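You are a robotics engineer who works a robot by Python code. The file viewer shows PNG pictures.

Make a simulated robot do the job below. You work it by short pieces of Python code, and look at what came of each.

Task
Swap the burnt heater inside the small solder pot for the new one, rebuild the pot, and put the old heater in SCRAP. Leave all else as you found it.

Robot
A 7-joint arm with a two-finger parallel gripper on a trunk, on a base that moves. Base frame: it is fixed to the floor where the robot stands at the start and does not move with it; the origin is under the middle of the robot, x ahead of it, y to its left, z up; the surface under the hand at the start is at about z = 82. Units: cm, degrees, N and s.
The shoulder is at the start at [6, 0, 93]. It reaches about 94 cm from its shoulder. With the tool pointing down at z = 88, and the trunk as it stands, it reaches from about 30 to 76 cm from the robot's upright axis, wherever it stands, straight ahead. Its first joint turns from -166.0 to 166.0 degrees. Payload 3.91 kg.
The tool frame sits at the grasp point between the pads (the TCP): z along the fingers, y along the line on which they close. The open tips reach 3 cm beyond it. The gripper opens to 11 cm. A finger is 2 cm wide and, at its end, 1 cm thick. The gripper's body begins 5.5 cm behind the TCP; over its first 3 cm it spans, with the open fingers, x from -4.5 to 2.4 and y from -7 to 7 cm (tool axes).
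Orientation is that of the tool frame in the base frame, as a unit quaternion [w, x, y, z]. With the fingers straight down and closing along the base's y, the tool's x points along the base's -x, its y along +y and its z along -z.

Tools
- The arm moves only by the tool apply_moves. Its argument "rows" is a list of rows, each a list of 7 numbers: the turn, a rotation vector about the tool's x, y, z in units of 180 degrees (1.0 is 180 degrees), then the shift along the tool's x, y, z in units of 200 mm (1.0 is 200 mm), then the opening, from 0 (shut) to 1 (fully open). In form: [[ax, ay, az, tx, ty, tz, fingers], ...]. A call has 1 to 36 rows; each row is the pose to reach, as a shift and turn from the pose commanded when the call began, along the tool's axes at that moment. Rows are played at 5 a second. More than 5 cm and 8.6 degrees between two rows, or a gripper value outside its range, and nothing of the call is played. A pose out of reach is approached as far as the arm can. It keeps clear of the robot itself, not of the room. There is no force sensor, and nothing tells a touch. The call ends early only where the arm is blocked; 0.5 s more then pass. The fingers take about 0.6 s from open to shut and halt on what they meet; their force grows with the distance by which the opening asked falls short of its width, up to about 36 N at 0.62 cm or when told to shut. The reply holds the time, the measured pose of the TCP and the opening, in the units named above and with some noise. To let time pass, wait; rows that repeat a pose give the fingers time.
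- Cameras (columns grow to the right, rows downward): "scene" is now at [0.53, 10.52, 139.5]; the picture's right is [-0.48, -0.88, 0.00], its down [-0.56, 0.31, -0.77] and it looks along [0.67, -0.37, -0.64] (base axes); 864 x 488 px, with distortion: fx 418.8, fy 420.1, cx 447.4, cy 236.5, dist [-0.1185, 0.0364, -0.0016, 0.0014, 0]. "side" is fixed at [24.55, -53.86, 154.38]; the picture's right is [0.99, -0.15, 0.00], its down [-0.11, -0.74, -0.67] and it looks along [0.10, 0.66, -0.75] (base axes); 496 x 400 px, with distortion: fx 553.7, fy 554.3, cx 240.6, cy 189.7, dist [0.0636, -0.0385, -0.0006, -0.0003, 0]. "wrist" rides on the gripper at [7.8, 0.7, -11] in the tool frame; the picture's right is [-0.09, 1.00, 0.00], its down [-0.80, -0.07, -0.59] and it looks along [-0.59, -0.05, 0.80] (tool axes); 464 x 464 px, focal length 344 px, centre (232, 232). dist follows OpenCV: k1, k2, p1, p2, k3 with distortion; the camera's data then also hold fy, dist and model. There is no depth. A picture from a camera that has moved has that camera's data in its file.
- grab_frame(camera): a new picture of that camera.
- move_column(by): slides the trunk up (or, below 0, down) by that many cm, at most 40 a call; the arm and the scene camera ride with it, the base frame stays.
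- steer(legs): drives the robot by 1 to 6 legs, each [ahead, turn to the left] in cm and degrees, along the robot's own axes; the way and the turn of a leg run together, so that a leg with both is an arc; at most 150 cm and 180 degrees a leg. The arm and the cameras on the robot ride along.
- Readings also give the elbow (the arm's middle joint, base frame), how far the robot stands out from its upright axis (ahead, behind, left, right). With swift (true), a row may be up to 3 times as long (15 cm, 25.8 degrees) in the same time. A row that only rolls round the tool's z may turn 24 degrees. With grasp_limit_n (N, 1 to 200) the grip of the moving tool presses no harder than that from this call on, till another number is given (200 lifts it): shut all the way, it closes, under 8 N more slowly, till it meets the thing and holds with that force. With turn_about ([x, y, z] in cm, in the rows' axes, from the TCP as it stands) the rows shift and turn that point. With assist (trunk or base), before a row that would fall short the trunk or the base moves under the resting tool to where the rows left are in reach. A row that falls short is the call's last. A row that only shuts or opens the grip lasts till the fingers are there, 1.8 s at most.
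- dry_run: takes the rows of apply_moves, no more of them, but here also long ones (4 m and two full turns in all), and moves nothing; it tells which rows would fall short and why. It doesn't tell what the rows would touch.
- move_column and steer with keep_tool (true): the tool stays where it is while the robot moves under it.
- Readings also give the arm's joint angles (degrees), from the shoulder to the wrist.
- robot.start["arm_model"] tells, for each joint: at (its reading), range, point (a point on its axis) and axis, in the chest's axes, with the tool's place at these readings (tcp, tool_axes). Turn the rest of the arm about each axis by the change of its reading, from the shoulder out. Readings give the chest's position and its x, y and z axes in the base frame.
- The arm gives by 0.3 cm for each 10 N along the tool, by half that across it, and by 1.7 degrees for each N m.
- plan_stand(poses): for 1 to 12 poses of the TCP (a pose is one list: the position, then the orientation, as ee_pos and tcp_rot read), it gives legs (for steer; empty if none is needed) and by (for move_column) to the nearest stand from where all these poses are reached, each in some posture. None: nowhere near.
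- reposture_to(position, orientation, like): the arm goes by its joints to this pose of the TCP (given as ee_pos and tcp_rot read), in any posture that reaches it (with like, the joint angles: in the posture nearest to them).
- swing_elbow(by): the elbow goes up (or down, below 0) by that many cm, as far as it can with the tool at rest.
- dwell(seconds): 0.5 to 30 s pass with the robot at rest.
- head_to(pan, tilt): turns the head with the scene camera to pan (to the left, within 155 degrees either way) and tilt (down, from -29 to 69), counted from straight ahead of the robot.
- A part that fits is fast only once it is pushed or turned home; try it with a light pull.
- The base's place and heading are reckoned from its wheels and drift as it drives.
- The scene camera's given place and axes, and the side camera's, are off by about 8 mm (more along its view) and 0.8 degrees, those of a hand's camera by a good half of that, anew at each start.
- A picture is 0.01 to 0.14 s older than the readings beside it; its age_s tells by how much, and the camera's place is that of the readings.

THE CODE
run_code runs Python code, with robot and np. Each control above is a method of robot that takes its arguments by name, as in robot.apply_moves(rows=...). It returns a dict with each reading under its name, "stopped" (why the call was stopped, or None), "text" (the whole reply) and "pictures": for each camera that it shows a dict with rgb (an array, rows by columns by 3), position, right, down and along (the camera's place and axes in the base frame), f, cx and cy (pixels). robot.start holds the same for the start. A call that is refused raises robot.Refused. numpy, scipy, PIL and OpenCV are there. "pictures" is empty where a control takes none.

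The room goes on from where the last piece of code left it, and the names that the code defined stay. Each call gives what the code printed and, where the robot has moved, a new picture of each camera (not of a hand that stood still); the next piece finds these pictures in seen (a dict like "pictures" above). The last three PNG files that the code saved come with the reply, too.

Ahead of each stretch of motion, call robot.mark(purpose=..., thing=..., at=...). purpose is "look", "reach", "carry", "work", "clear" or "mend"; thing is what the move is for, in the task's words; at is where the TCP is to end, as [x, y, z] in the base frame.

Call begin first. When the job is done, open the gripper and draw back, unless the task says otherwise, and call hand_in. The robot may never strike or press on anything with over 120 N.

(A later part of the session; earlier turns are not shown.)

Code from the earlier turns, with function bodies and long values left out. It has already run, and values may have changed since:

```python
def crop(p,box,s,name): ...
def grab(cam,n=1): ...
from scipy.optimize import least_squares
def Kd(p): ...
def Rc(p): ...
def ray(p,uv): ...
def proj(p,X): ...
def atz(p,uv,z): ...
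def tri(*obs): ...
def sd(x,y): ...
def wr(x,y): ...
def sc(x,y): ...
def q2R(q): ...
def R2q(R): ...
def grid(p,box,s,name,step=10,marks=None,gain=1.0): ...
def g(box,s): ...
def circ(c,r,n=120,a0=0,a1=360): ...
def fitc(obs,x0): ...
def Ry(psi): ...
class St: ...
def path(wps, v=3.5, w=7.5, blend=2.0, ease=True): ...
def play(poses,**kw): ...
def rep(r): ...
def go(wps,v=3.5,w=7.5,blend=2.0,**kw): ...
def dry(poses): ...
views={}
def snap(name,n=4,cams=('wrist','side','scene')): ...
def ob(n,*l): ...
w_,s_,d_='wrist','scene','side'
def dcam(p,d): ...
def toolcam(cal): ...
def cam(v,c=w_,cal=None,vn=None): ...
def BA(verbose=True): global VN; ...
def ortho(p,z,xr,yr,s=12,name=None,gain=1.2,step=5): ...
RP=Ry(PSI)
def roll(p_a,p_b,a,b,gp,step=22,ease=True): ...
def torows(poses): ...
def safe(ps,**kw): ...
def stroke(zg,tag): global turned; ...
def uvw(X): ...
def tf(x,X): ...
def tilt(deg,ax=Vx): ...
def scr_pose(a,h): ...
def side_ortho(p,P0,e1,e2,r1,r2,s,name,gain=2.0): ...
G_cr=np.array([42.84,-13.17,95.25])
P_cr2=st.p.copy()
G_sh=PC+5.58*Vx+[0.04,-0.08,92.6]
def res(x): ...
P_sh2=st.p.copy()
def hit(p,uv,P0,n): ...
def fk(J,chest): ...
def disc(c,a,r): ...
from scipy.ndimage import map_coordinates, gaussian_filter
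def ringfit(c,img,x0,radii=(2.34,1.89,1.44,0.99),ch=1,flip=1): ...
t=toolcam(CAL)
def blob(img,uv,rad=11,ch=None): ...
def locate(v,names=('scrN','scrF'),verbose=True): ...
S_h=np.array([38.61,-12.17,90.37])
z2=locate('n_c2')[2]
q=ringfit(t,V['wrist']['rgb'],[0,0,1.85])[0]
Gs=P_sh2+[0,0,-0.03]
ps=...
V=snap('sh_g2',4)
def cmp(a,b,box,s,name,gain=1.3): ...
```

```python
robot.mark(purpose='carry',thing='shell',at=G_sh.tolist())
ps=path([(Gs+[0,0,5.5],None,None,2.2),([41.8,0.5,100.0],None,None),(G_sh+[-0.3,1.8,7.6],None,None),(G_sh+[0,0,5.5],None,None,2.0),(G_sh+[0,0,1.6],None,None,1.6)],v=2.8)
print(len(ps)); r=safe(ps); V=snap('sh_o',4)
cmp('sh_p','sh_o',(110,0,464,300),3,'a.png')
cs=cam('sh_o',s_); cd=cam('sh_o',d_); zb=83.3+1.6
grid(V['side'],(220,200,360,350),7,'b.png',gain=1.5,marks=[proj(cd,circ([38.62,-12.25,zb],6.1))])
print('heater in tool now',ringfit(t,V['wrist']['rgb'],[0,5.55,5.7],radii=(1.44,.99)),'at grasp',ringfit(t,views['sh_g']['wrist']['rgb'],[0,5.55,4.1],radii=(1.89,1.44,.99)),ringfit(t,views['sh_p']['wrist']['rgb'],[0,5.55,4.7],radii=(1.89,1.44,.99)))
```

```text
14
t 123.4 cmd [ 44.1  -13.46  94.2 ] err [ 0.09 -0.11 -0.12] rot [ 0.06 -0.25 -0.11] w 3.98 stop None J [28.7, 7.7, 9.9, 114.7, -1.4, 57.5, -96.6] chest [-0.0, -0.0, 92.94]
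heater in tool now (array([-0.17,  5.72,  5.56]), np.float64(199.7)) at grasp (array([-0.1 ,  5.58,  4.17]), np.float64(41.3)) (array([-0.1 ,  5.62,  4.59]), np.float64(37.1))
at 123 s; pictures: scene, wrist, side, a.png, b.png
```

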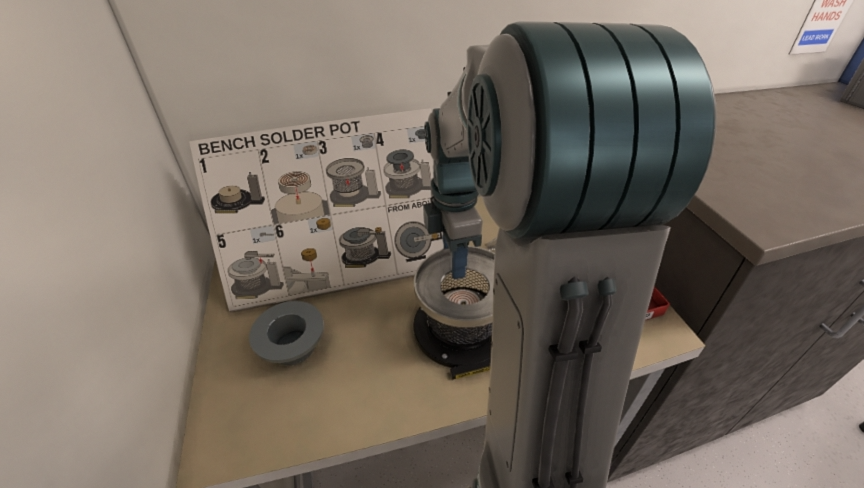

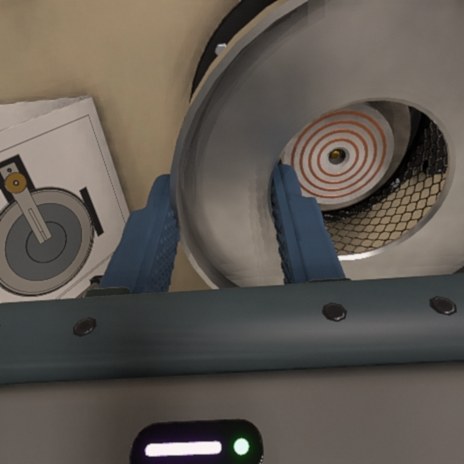

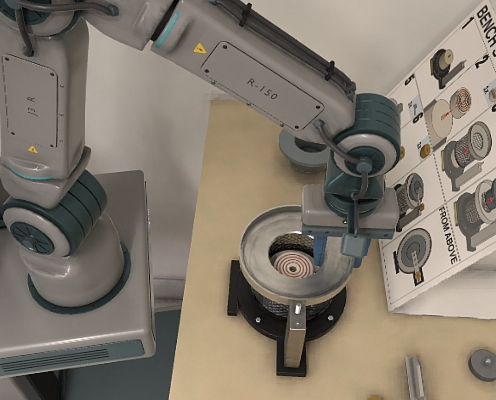

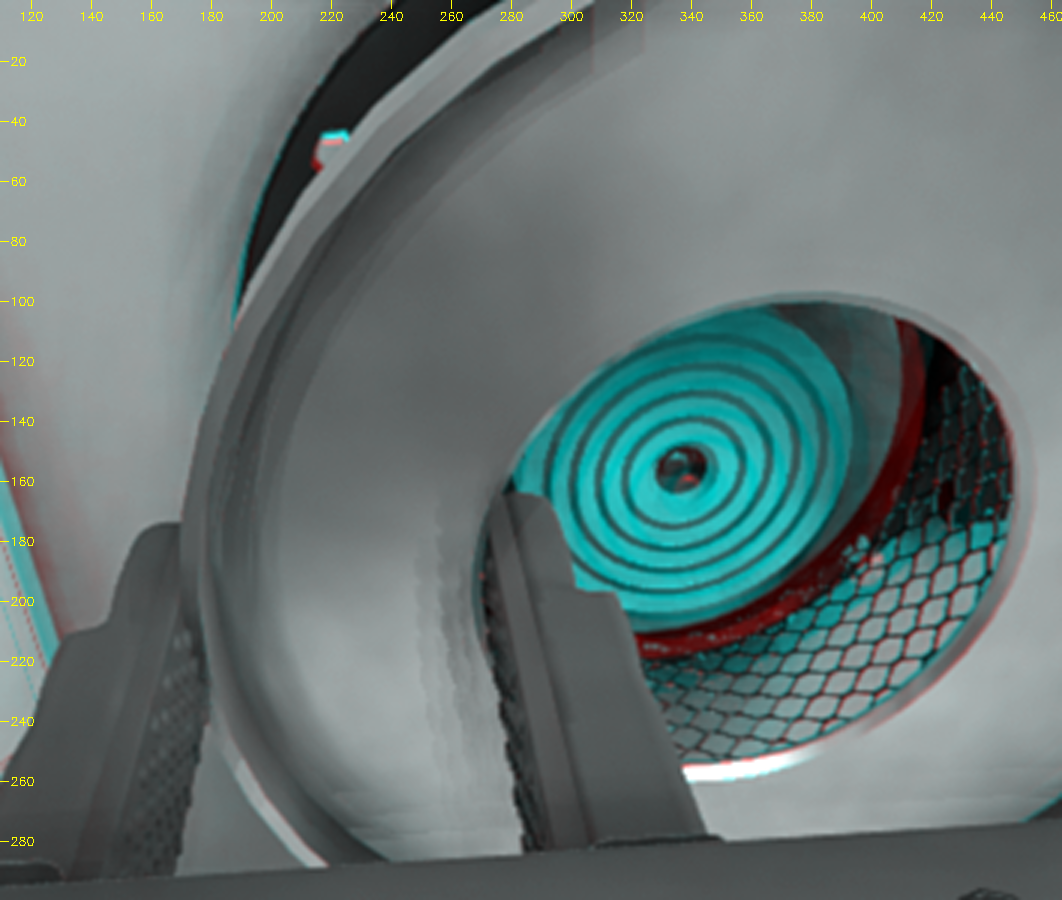

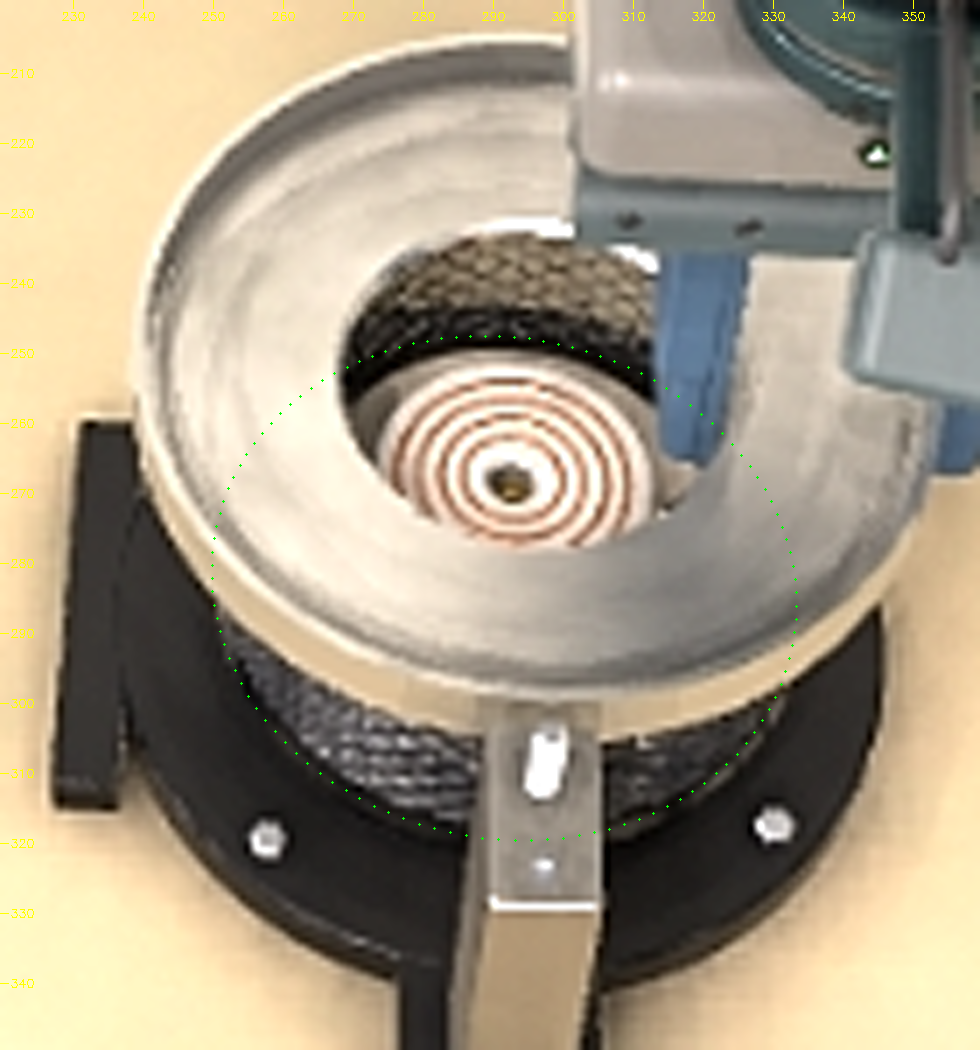

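```python
S_sh=G_sh+RP@np.array([-0.06,0.12,0])
robot.mark(purpose='work',thing='shell: seat it on the base',at=S_sh.tolist())
r=safe([(S_sh+[0,0,h],RP,0.0) for h in (1.3,0.9,0.5,0.15,-0.2,-0.55,-0.8)]); V=snap('sh_s',6)
cmp('sh_g','sh_s',(0,0,464,300),3,'a.png')
print('heater in tool',ringfit(t,V['wrist']['rgb'],[-.1,5.6,4.15],radii=(1.89,1.44,.99)))
def cmp2(a,b,c,box,s,name,gain=1.3):
    A=views[a][c]['rgb'].mean(2); B=views[b][c]['rgb'].mean(2)
    grid(np.dstack([A,B,B]).astype(np.uint8),box,s,name,gain=gain,step=20)
cmp2('sh_a','sh_s','side',(220,200,360,350),7,'b.png',1.3)
```

```text
t 124.9 cmd [ 43.99 -13.38  91.8 ] err [0.08 0.02 0.59] rot [0.19 0.31 0.05] w 3.98 stop None J [28.4, 9.1, 9.9, 116.1, -1.8, 55.4, -96.1] chest [-0.04, 0.16, 92.9]
heater in tool (array([-0.09,  5.57,  4.08]), np.float64(343.3))
at 125 s; pictures: scene, wrist, side, a.png, b.png
```

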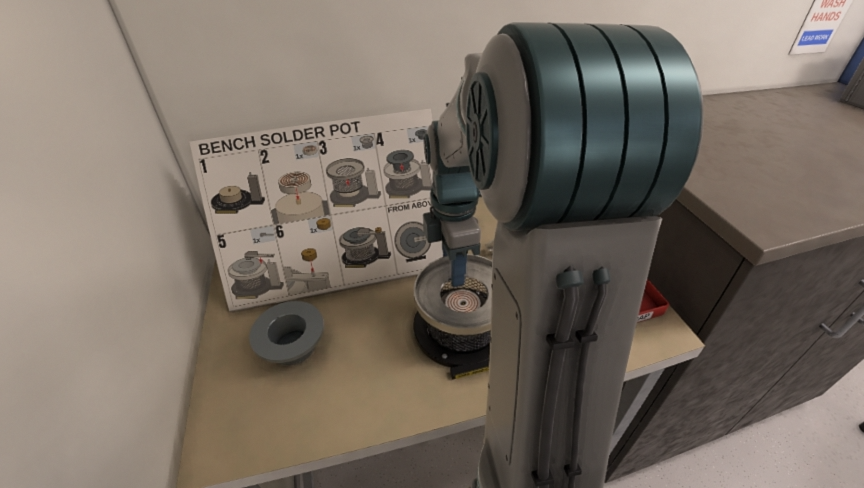

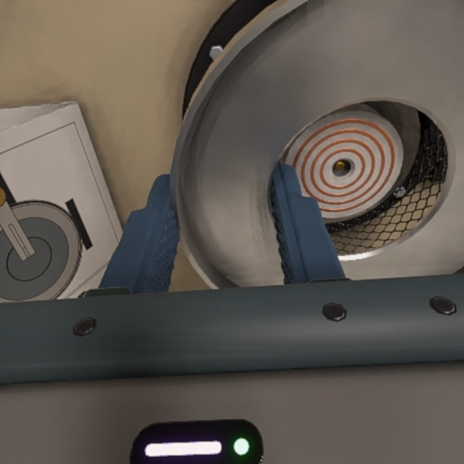

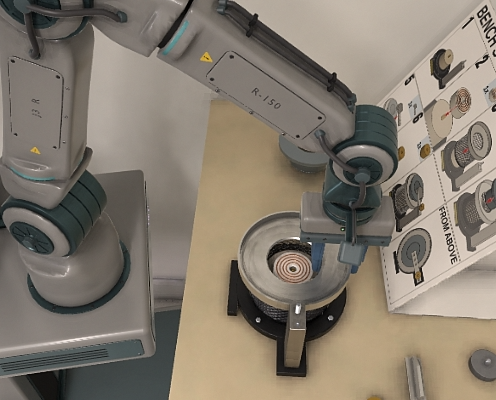

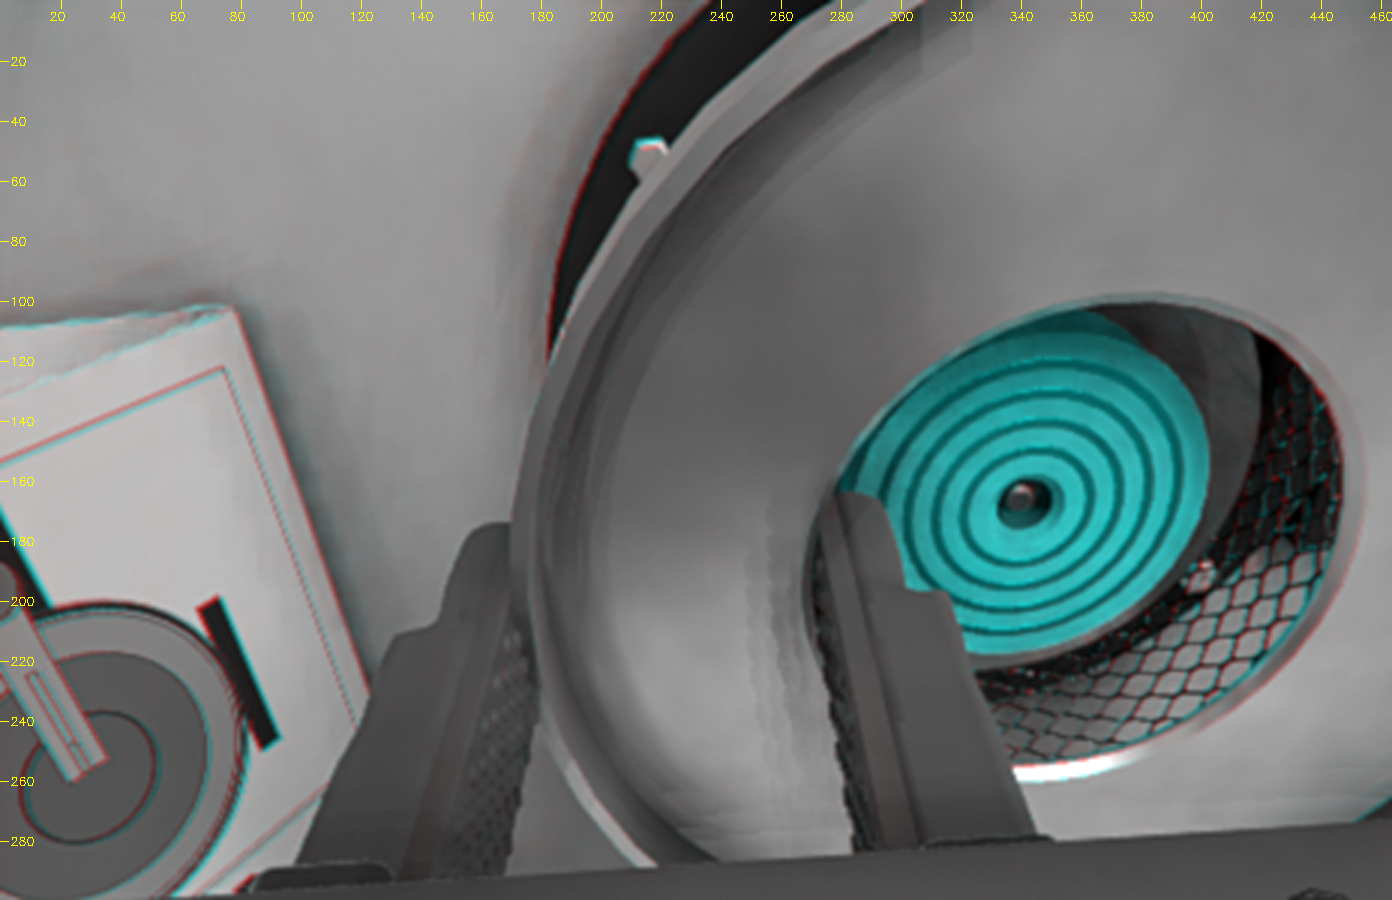

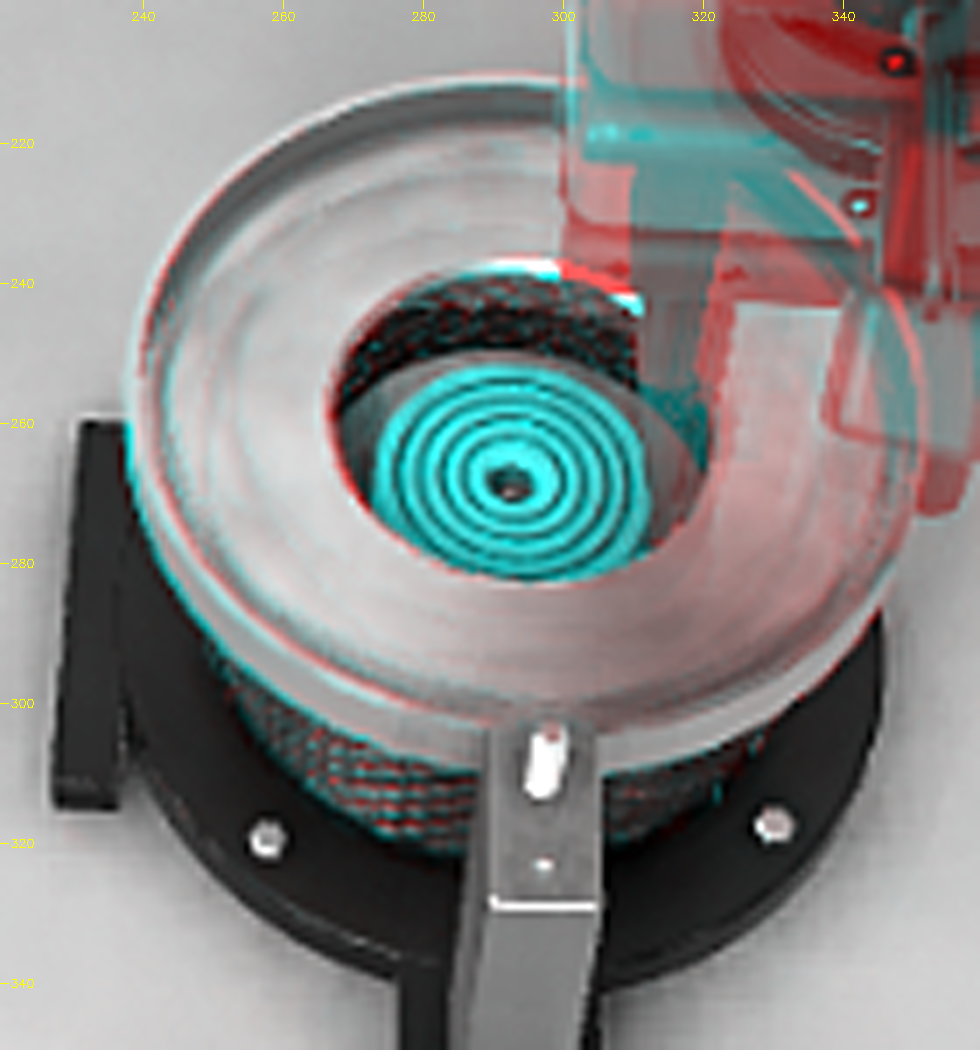

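```python
S_sh=G_sh+RP@np.array([-0.04,0.06,0])
robot.mark(purpose='work',thing='shell: press it home and check with a light pull',at=S_sh.tolist())
r=safe([(S_sh+[0,0,h],RP,0.0) for h in (-1.05,-1.2,-0.7,-0.2,0.12)]); V=snap('sh_c',6)
cmp('sh_s','sh_c',(0,0,464,300),3,'a.png')
print('heater in tool',ringfit(t,V['wrist']['rgb'],[-.1,5.6,4.15],radii=(1.89,1.44,.99)))
cmp2('sh_s','sh_c','side',(220,200,360,350),6,'b.png',1.3)
```

```text
t 126.4 cmd [ 44.05 -13.41  92.72] err [-0.03 -0.07  0.01] rot [ 0.07 -0.09  0.05] w 3.98 stop None J [28.5, 8.7, 9.8, 116.1, -1.7, 55.4, -96.3] chest [0.01, 0.15, 92.85]
heater in tool (array([-0.11,  5.59,  4.2 ]), np.float64(328.9))
at 126 s; pictures: scene, wrist, side, a.png, b.png
```

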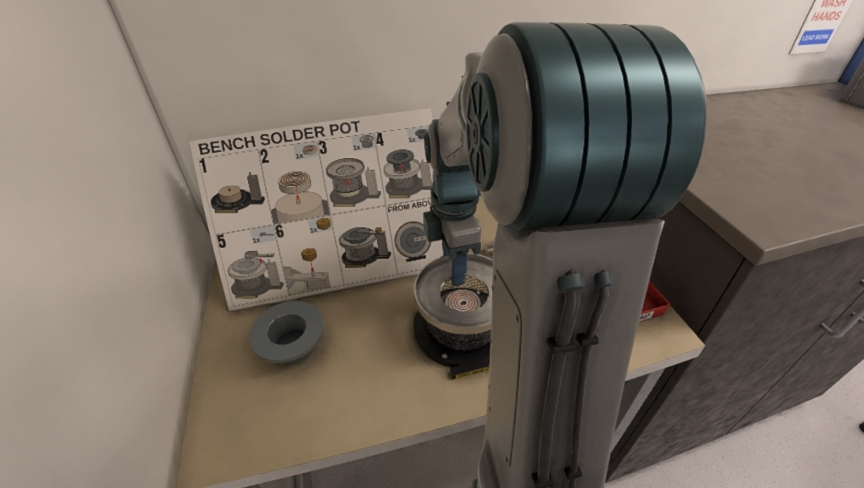

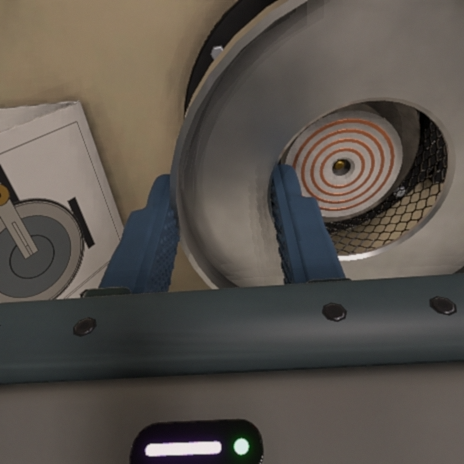

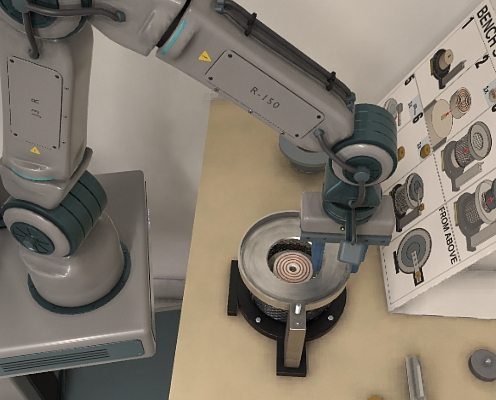

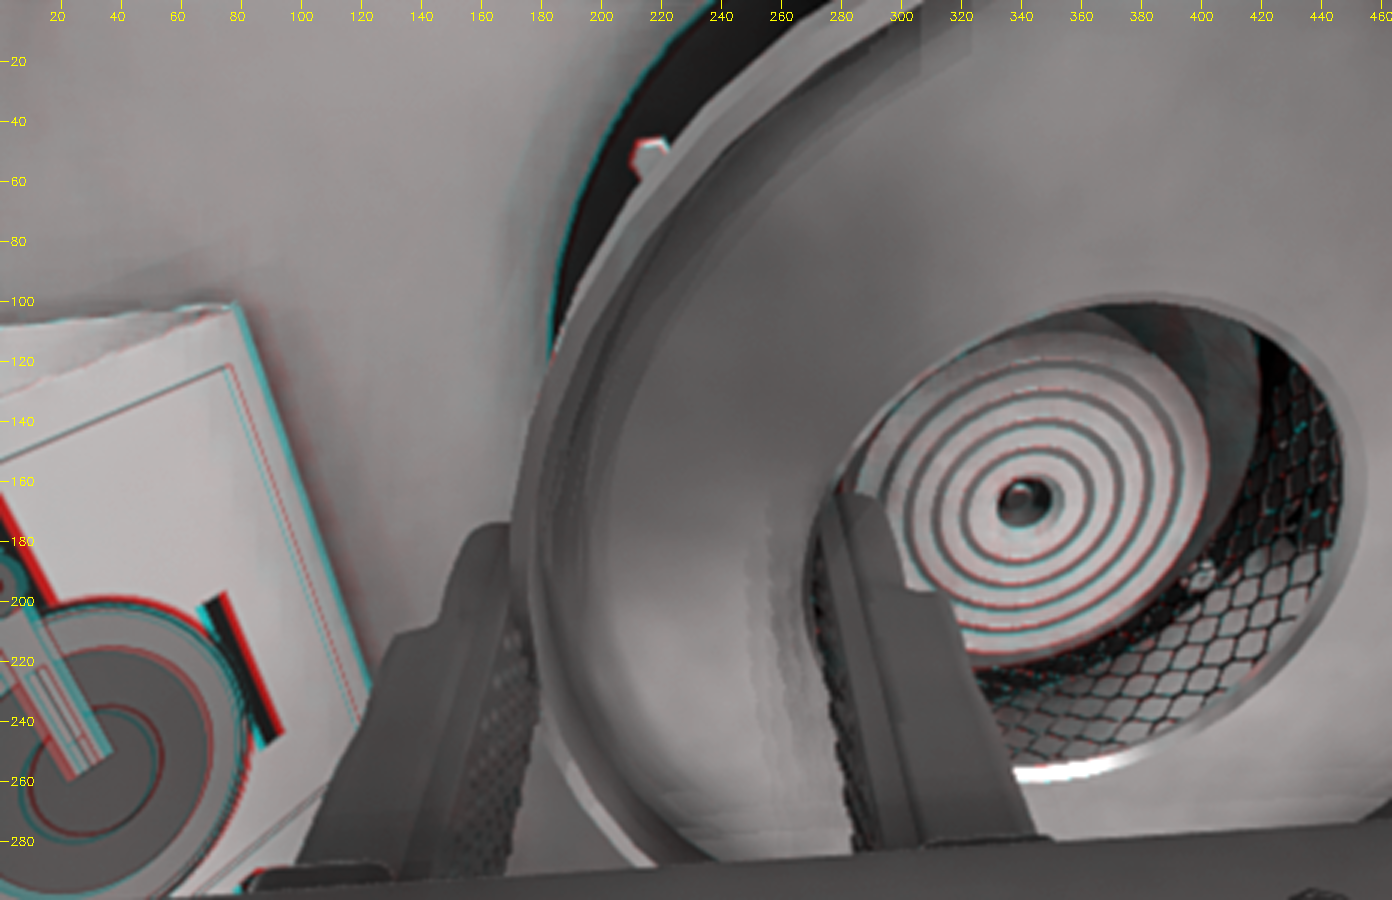

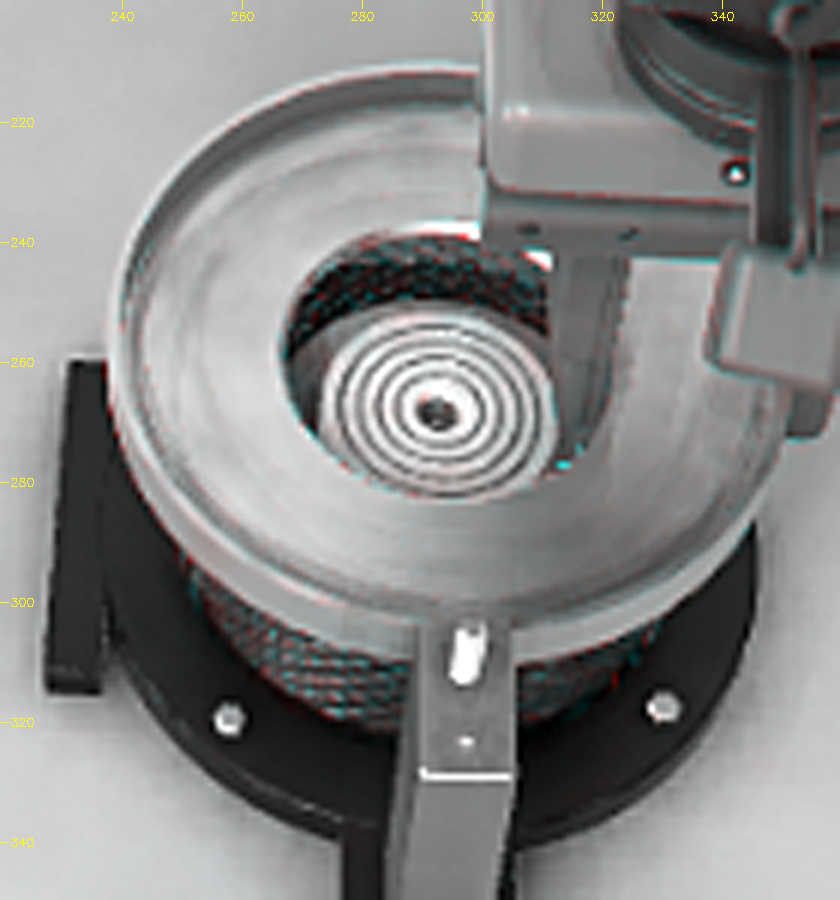

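```python
robot.mark(purpose='clear',thing='shell',at=(S_sh+[0,0,4]).tolist())
r=safe([(S_sh+[0,0,-.3],RP,0.0),(S_sh+[0,0,-.3],RP,0.0),(S_sh+[0,0,-.1],RP,5.2/11)]); V=snap('sh_rel2',4)
Gc=P_cr2+[0,0,0.0]
robot.mark(purpose='reach',thing='crucible',at=Gc.tolist())
ps=path([(S_sh+[0,0,4.3],None,None,2.2),([47,-2,97.3],None,4.6),(Gc+[-0.5,-1.5,5.5],None,4.1),(Gc+[0,0,2.6],None,4.1,2.0),(Gc,None,4.1,1.5)])
r=safe(ps+[(Gc,RP,0.0)]); V=snap('cr_g2',4)
cmp('cr_g','cr_g2',(110,0,464,300),4,'a.png')
cmp2('cr_d','cr_g2','side',(220,200,360,350),6,'b.png',1.3)
```

```text
t 127.6 cmd [ 44.05 -13.41  92.5 ] err [-0.04 -0.04 -0.01] rot [-0.16  0.02 -0.11] w 5.17 stop None J [28.3, 8.7, 9.8, 116.4, -1.9, 54.9, -96.0] chest [0.01, 0.15, 92.86]
t 131.6 cmd [51.7 13.6 88.8] err [ 0.    0.08 -0.11] rot [-0.06  0.25 -0.2 ] w 2.81 stop None J [3.5, 23.1, 25.2, 105.0, -11.8, 54.7, -51.5] chest [-0.0, 0.15, 92.87]
at 132 s; pictures: scene, wrist, side, a.png, b.png
```

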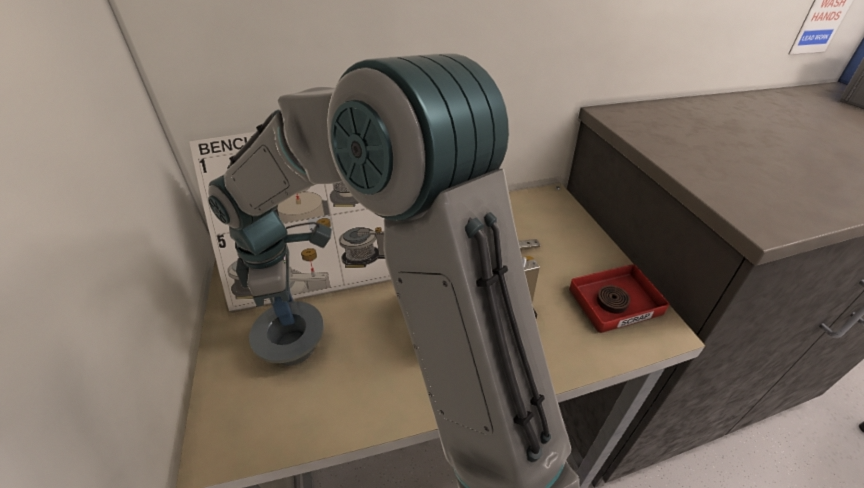

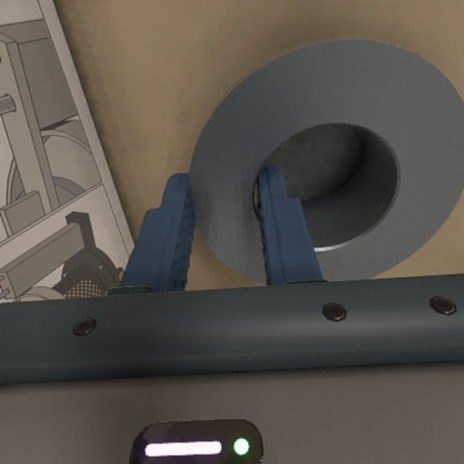

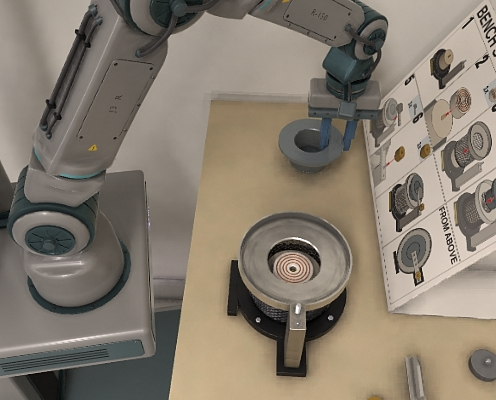

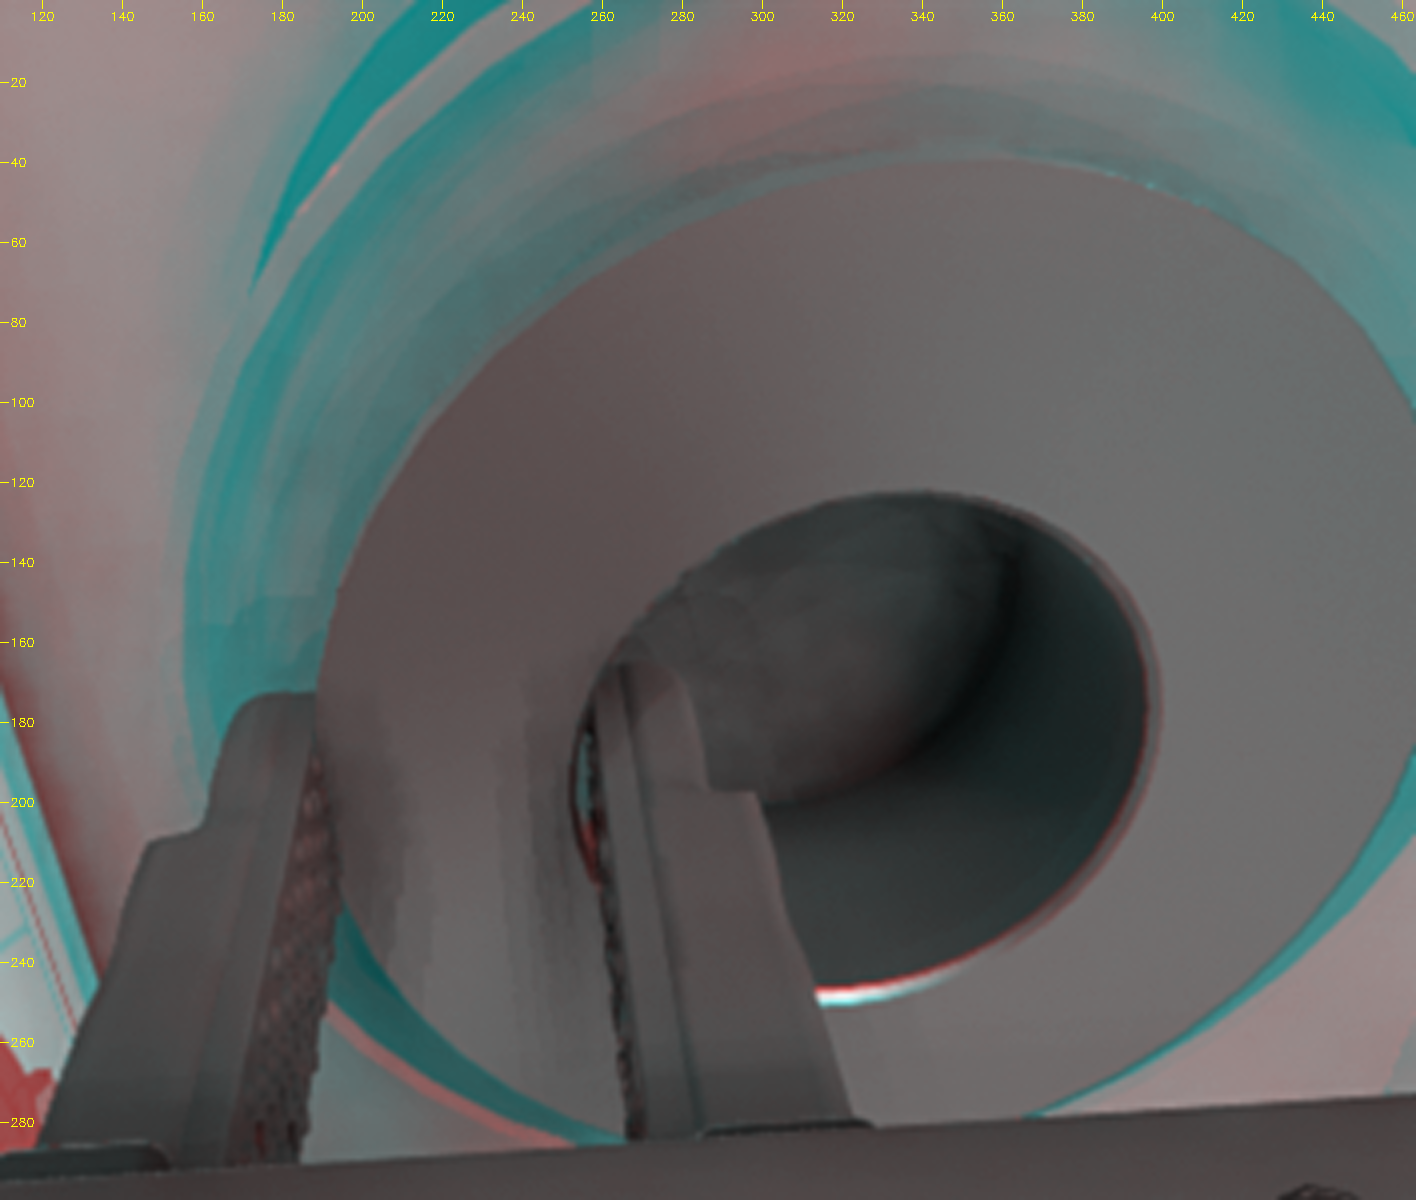

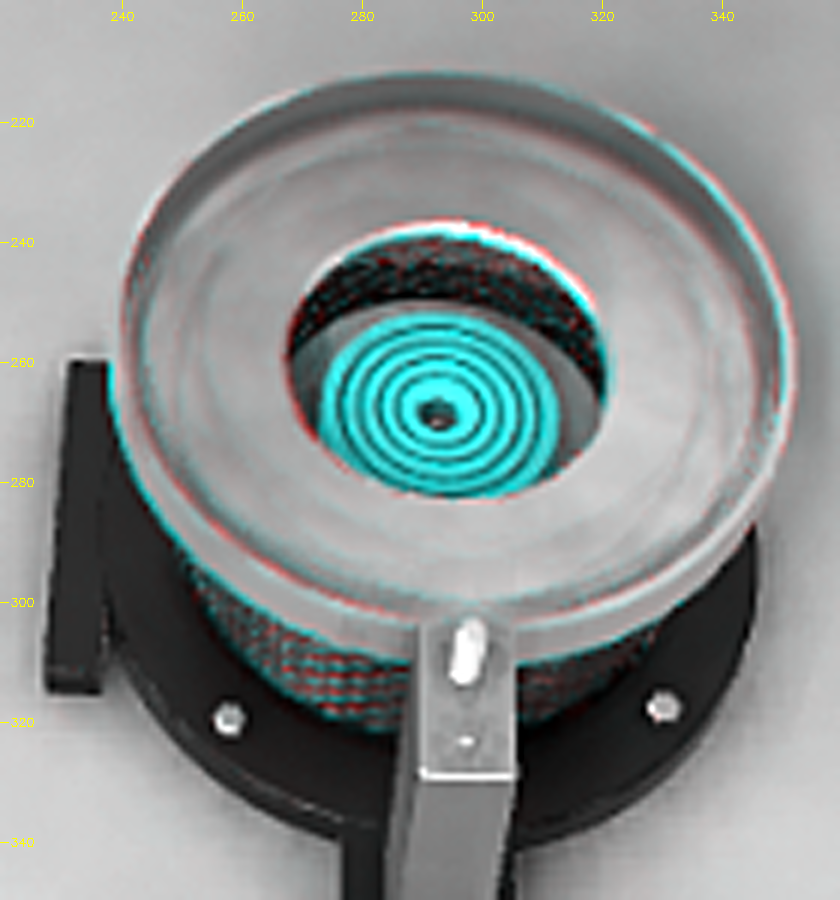

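```python
S_cr=G_cr+[-0.09,0.03,0]
robot.mark(purpose='carry',thing='crucible',at=S_cr.tolist())
ps=path([(Gc+[0,0,4.5],None,None,2.2),([49.5,7.5,99.5],None,None),(S_cr+[0.8,3.0,5.6],None,None),(S_cr+[0,0,4.4],None,None,2.0),(S_cr+[0,0,2.8],None,None,1.4)],v=3.0)
print(len(ps)); r=safe(ps); V=snap('cr_o',6)
def edgefit(c,img,x0,a0=0,a1=360,fixz=True,fixr=False,w=3.5,sign=0,mask=None,n=120,show=None):
    I=gaussian_filter(img.astype(float).mean(2),0.7); x=np.array(x0,float)
    for it in range(3):
        A=proj(c,circ(x[:3],x[3],n,a0,a1)); B=proj(c,circ(x[:3],x[3]+.05,n,a0,a1)); N=(B-A); N/=np.linalg.norm(N,axis=1)[:,None]
        s=np.arange(-w,w+.01,.25); pts=[]
        for a,nn in zip(A,N):
            if not(3<a[0]<img.shape[1]-4 and 3<a[1]<img.shape[0]-4) or (mask is not None and not mask(a)): continue
            q=a+s[:,None]*nn; gq=np.gradient(map_coordinates(I,[q[:,1],q[:,0]],order=1)); gq=np.abs(gq) if sign==0 else gq*sign
            k=gq.argmax()
            if 0<k<len(s)-1 and gq[k]>0.6: pts.append(q[k])
        pts=np.array(pts); rs=[ray(c,p) for p in pts]; O=np.array([o for o,v in rs]); Dv=np.array([v for o,v in rs])
        def res(y):
            z=x0[2] if fixz else y[2]; R=x0[3] if fixr else y[3]; X=O+Dv*((z-O[:,2])/Dv[:,2])[:,None]
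            return np.r_[np.hypot(*(X[:,:2]-y[:2]).T)-R,(y[2]-z),(y[3]-R)]
        sol=least_squares(res,x,loss='cauchy',f_scale=.03); x=sol.x
    if show is not None: show.append(pts)
    return x,len(pts),np.median(abs(sol.fun)).round(3)
nofing=lambda a: a[1]<160 or (a[0]>345 and a[1]<265)
sh=[]
for v,zr in (('cr_g',None),('cr_up',None),('cr_o',None)):
    c=cam(v,vn={}); dz=views[v]['pm'][2]-views['cr_g']['pm'][2]; sh=[]
    b=edgefit(c,views[v]['wrist']['rgb'],[38.68,-12.33,93.45+dz,3.0],sign=1,mask=nofing,show=sh)
    m=edgefit(c,views[v]['wrist']['rgb'],[38.6,-12.26,92.0,7.45],sign=1,mask=lambda a:a[1]<150 and (a[0]<230 or a[0]>380),fixr=True,show=sh)
    print(v,'bore',b,'rim',m,'diff',b[0][:2]-m[0][:2])
grid(V['wrist'],(110,0,464,300),4,'a.png',gain=1.3,marks=sh)
grid(V['scene'],(405,215,535,345),8,'b.png',gain=1.7)
```

```text
16
t 135.6 cmd [ 42.75 -13.14  98.05] err [-0.04 -0.03 -0.18] rot [-0.06  0.25 -0.11] w 2.81 stop None J [29.9, 3.4, 10.8, 113.1, -0.8, 63.6, -97.1] chest [0.06, 0.07, 92.94]
cr_g bore (array([ 38.72, -12.46,  93.45,   2.97]), 70, np.float64(0.011)) rim (array([ 38.59, -12.35,  92.  ,   7.45]), 16, np.float64(0.0)) diff [ 0.13 -0.12]
cr_up bore (array([ 38.72, -12.54,  98.8 ,   2.94]), 69, np.float64(0.008)) rim (array([ 38.6 , -12.35,  92.  ,   7.45]), 32, np.float64(0.021)) diff [ 0.12 -0.19]
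cr_o bore (array([ 38.57, -12.42,  96.13,   2.97]), 70, np.float64(0.013)) rim (array([ 38.47, -12.43,  92.  ,   7.45]), 28, np.float64(0.006)) diff [0.1  0.01]
at 136 s; pictures: scene, wrist, side, a.png, b.png
```

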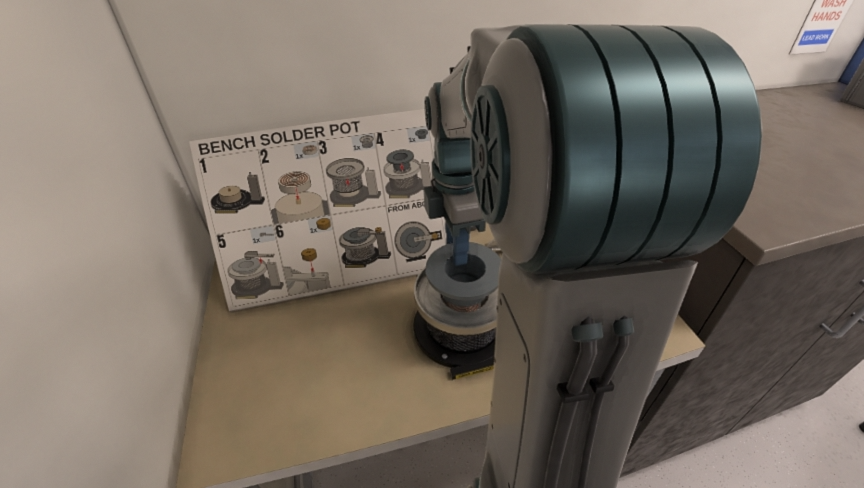

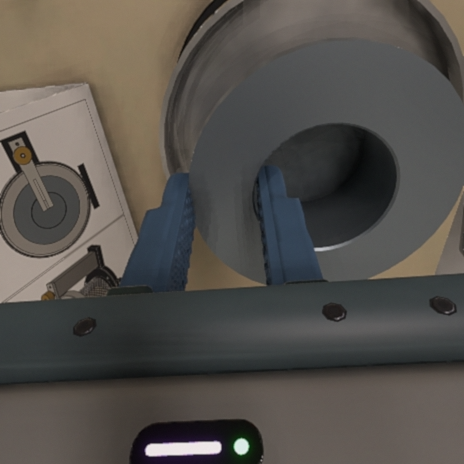

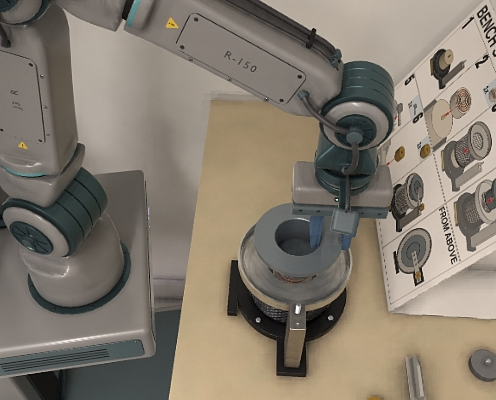

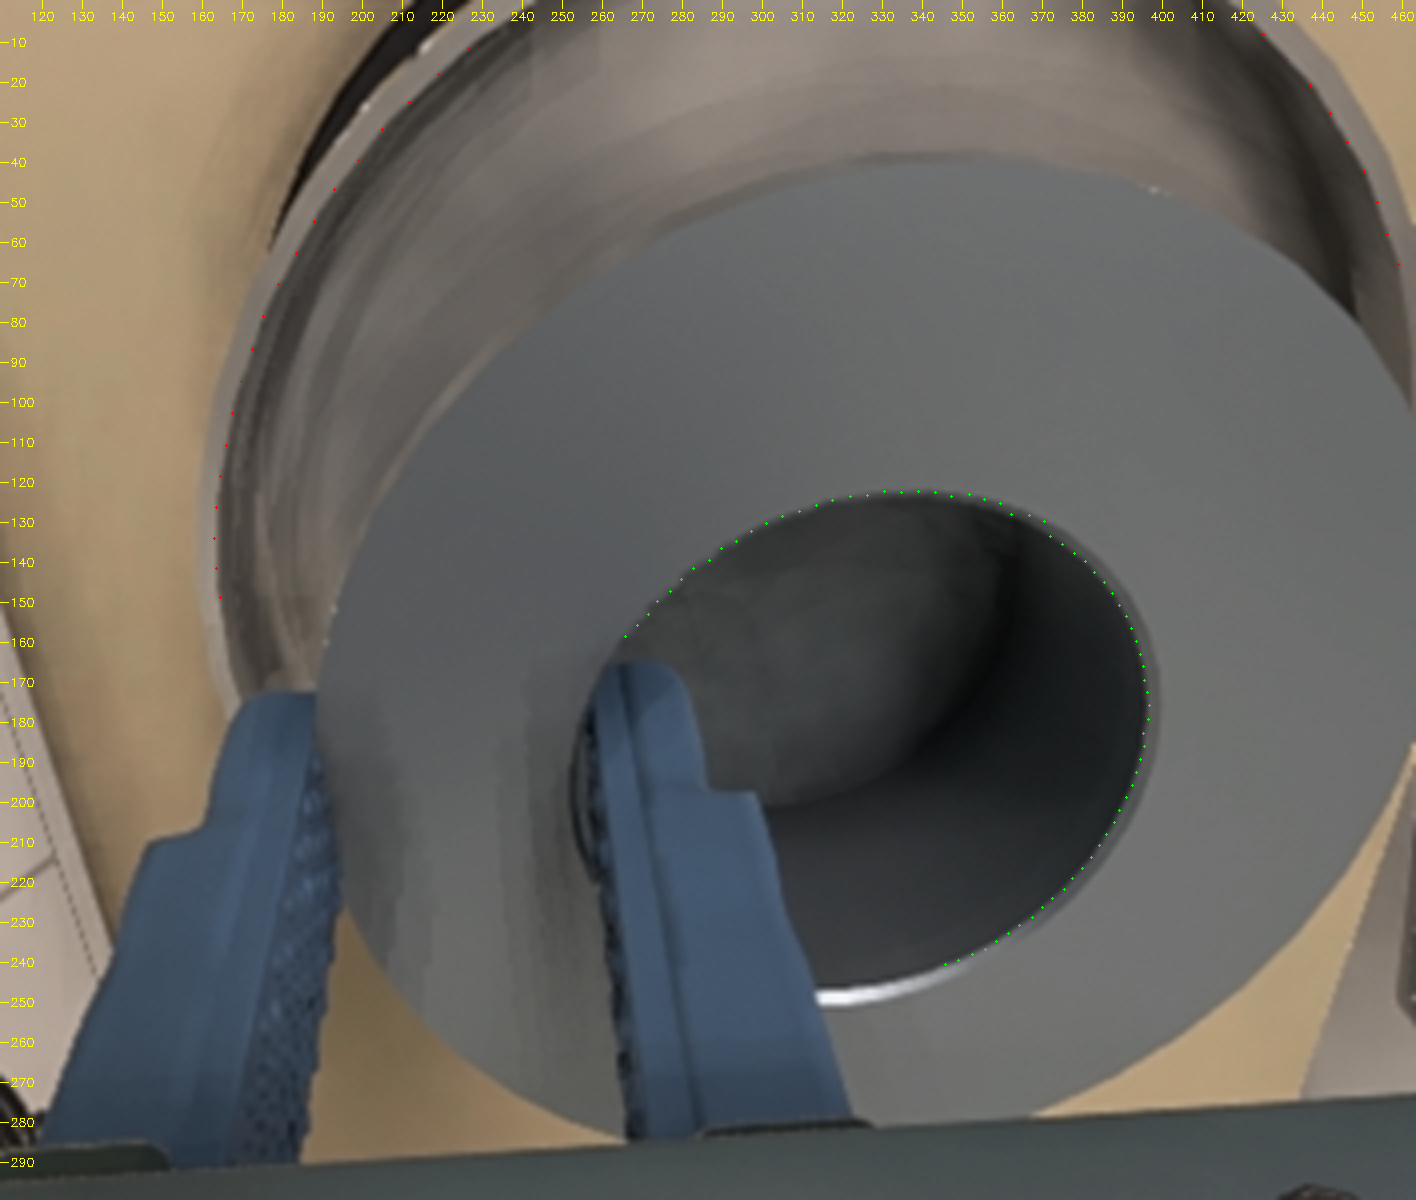

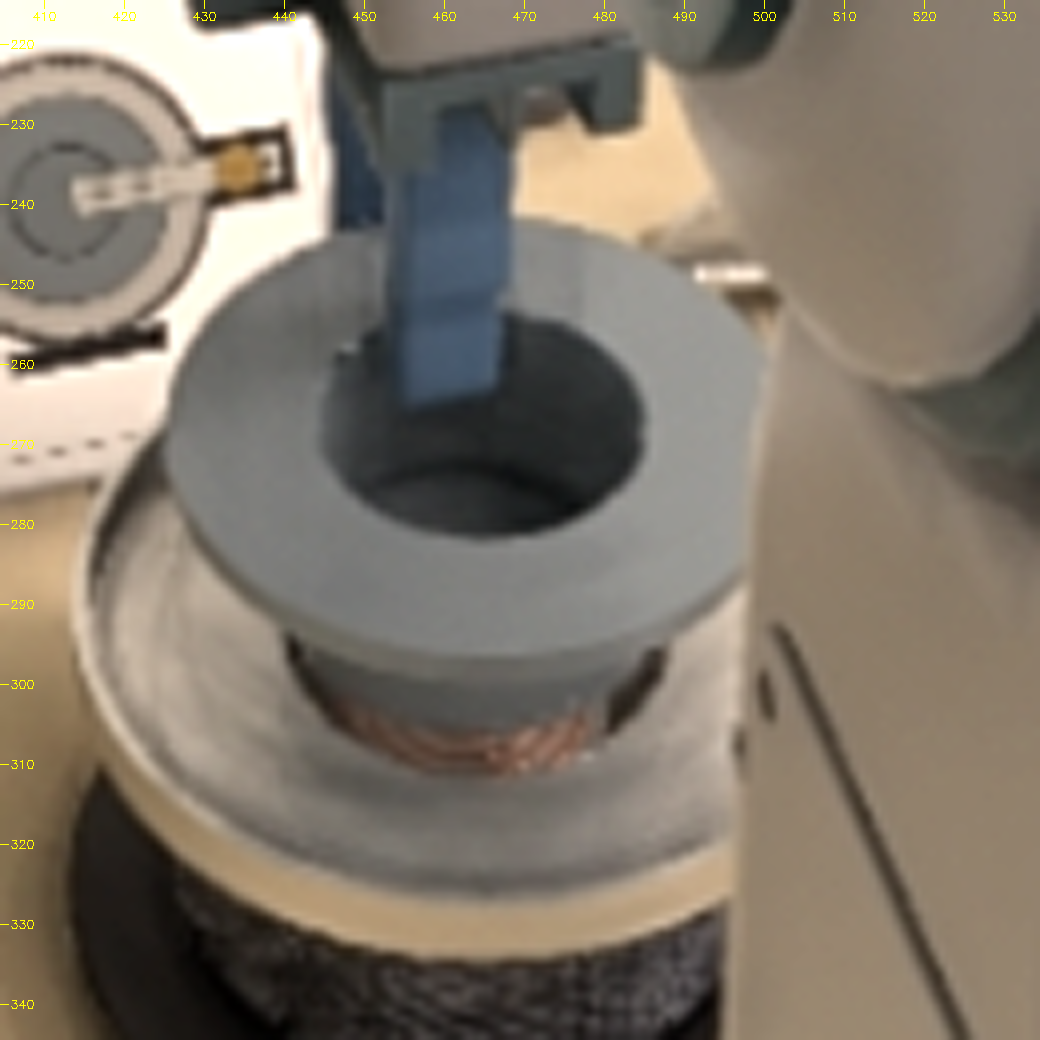

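```python
S_cr=S_cr+[-0.01,0.0,0]
robot.mark(purpose='work',thing='crucible: seat it on the heater',at=S_cr.tolist())
r=safe([(S_cr+[0,0,h],RP,0.0) for h in (2.5,2.0,1.4,0.8,0.3,-0.1,-0.45,-0.7)]); V=snap('cr_s',6)
cmp('cr_g','cr_s',(0,0,464,300),3,'a.png')
cmp2('cr_a','cr_s','side',(220,200,360,350),6,'b.png',1.3)
```

```text
t 137.4 cmd [ 42.74 -13.14  94.55] err [ 0.13 -0.07  0.65] rot [-0.01  0.73 -0.11] w 2.81 stop None J [29.5, 5.6, 10.7, 115.6, -1.6, 59.5, -96.4] chest [0.01, 0.09, 92.98]
at 137 s; pictures: scene, wrist, side, a.png, b.png
```

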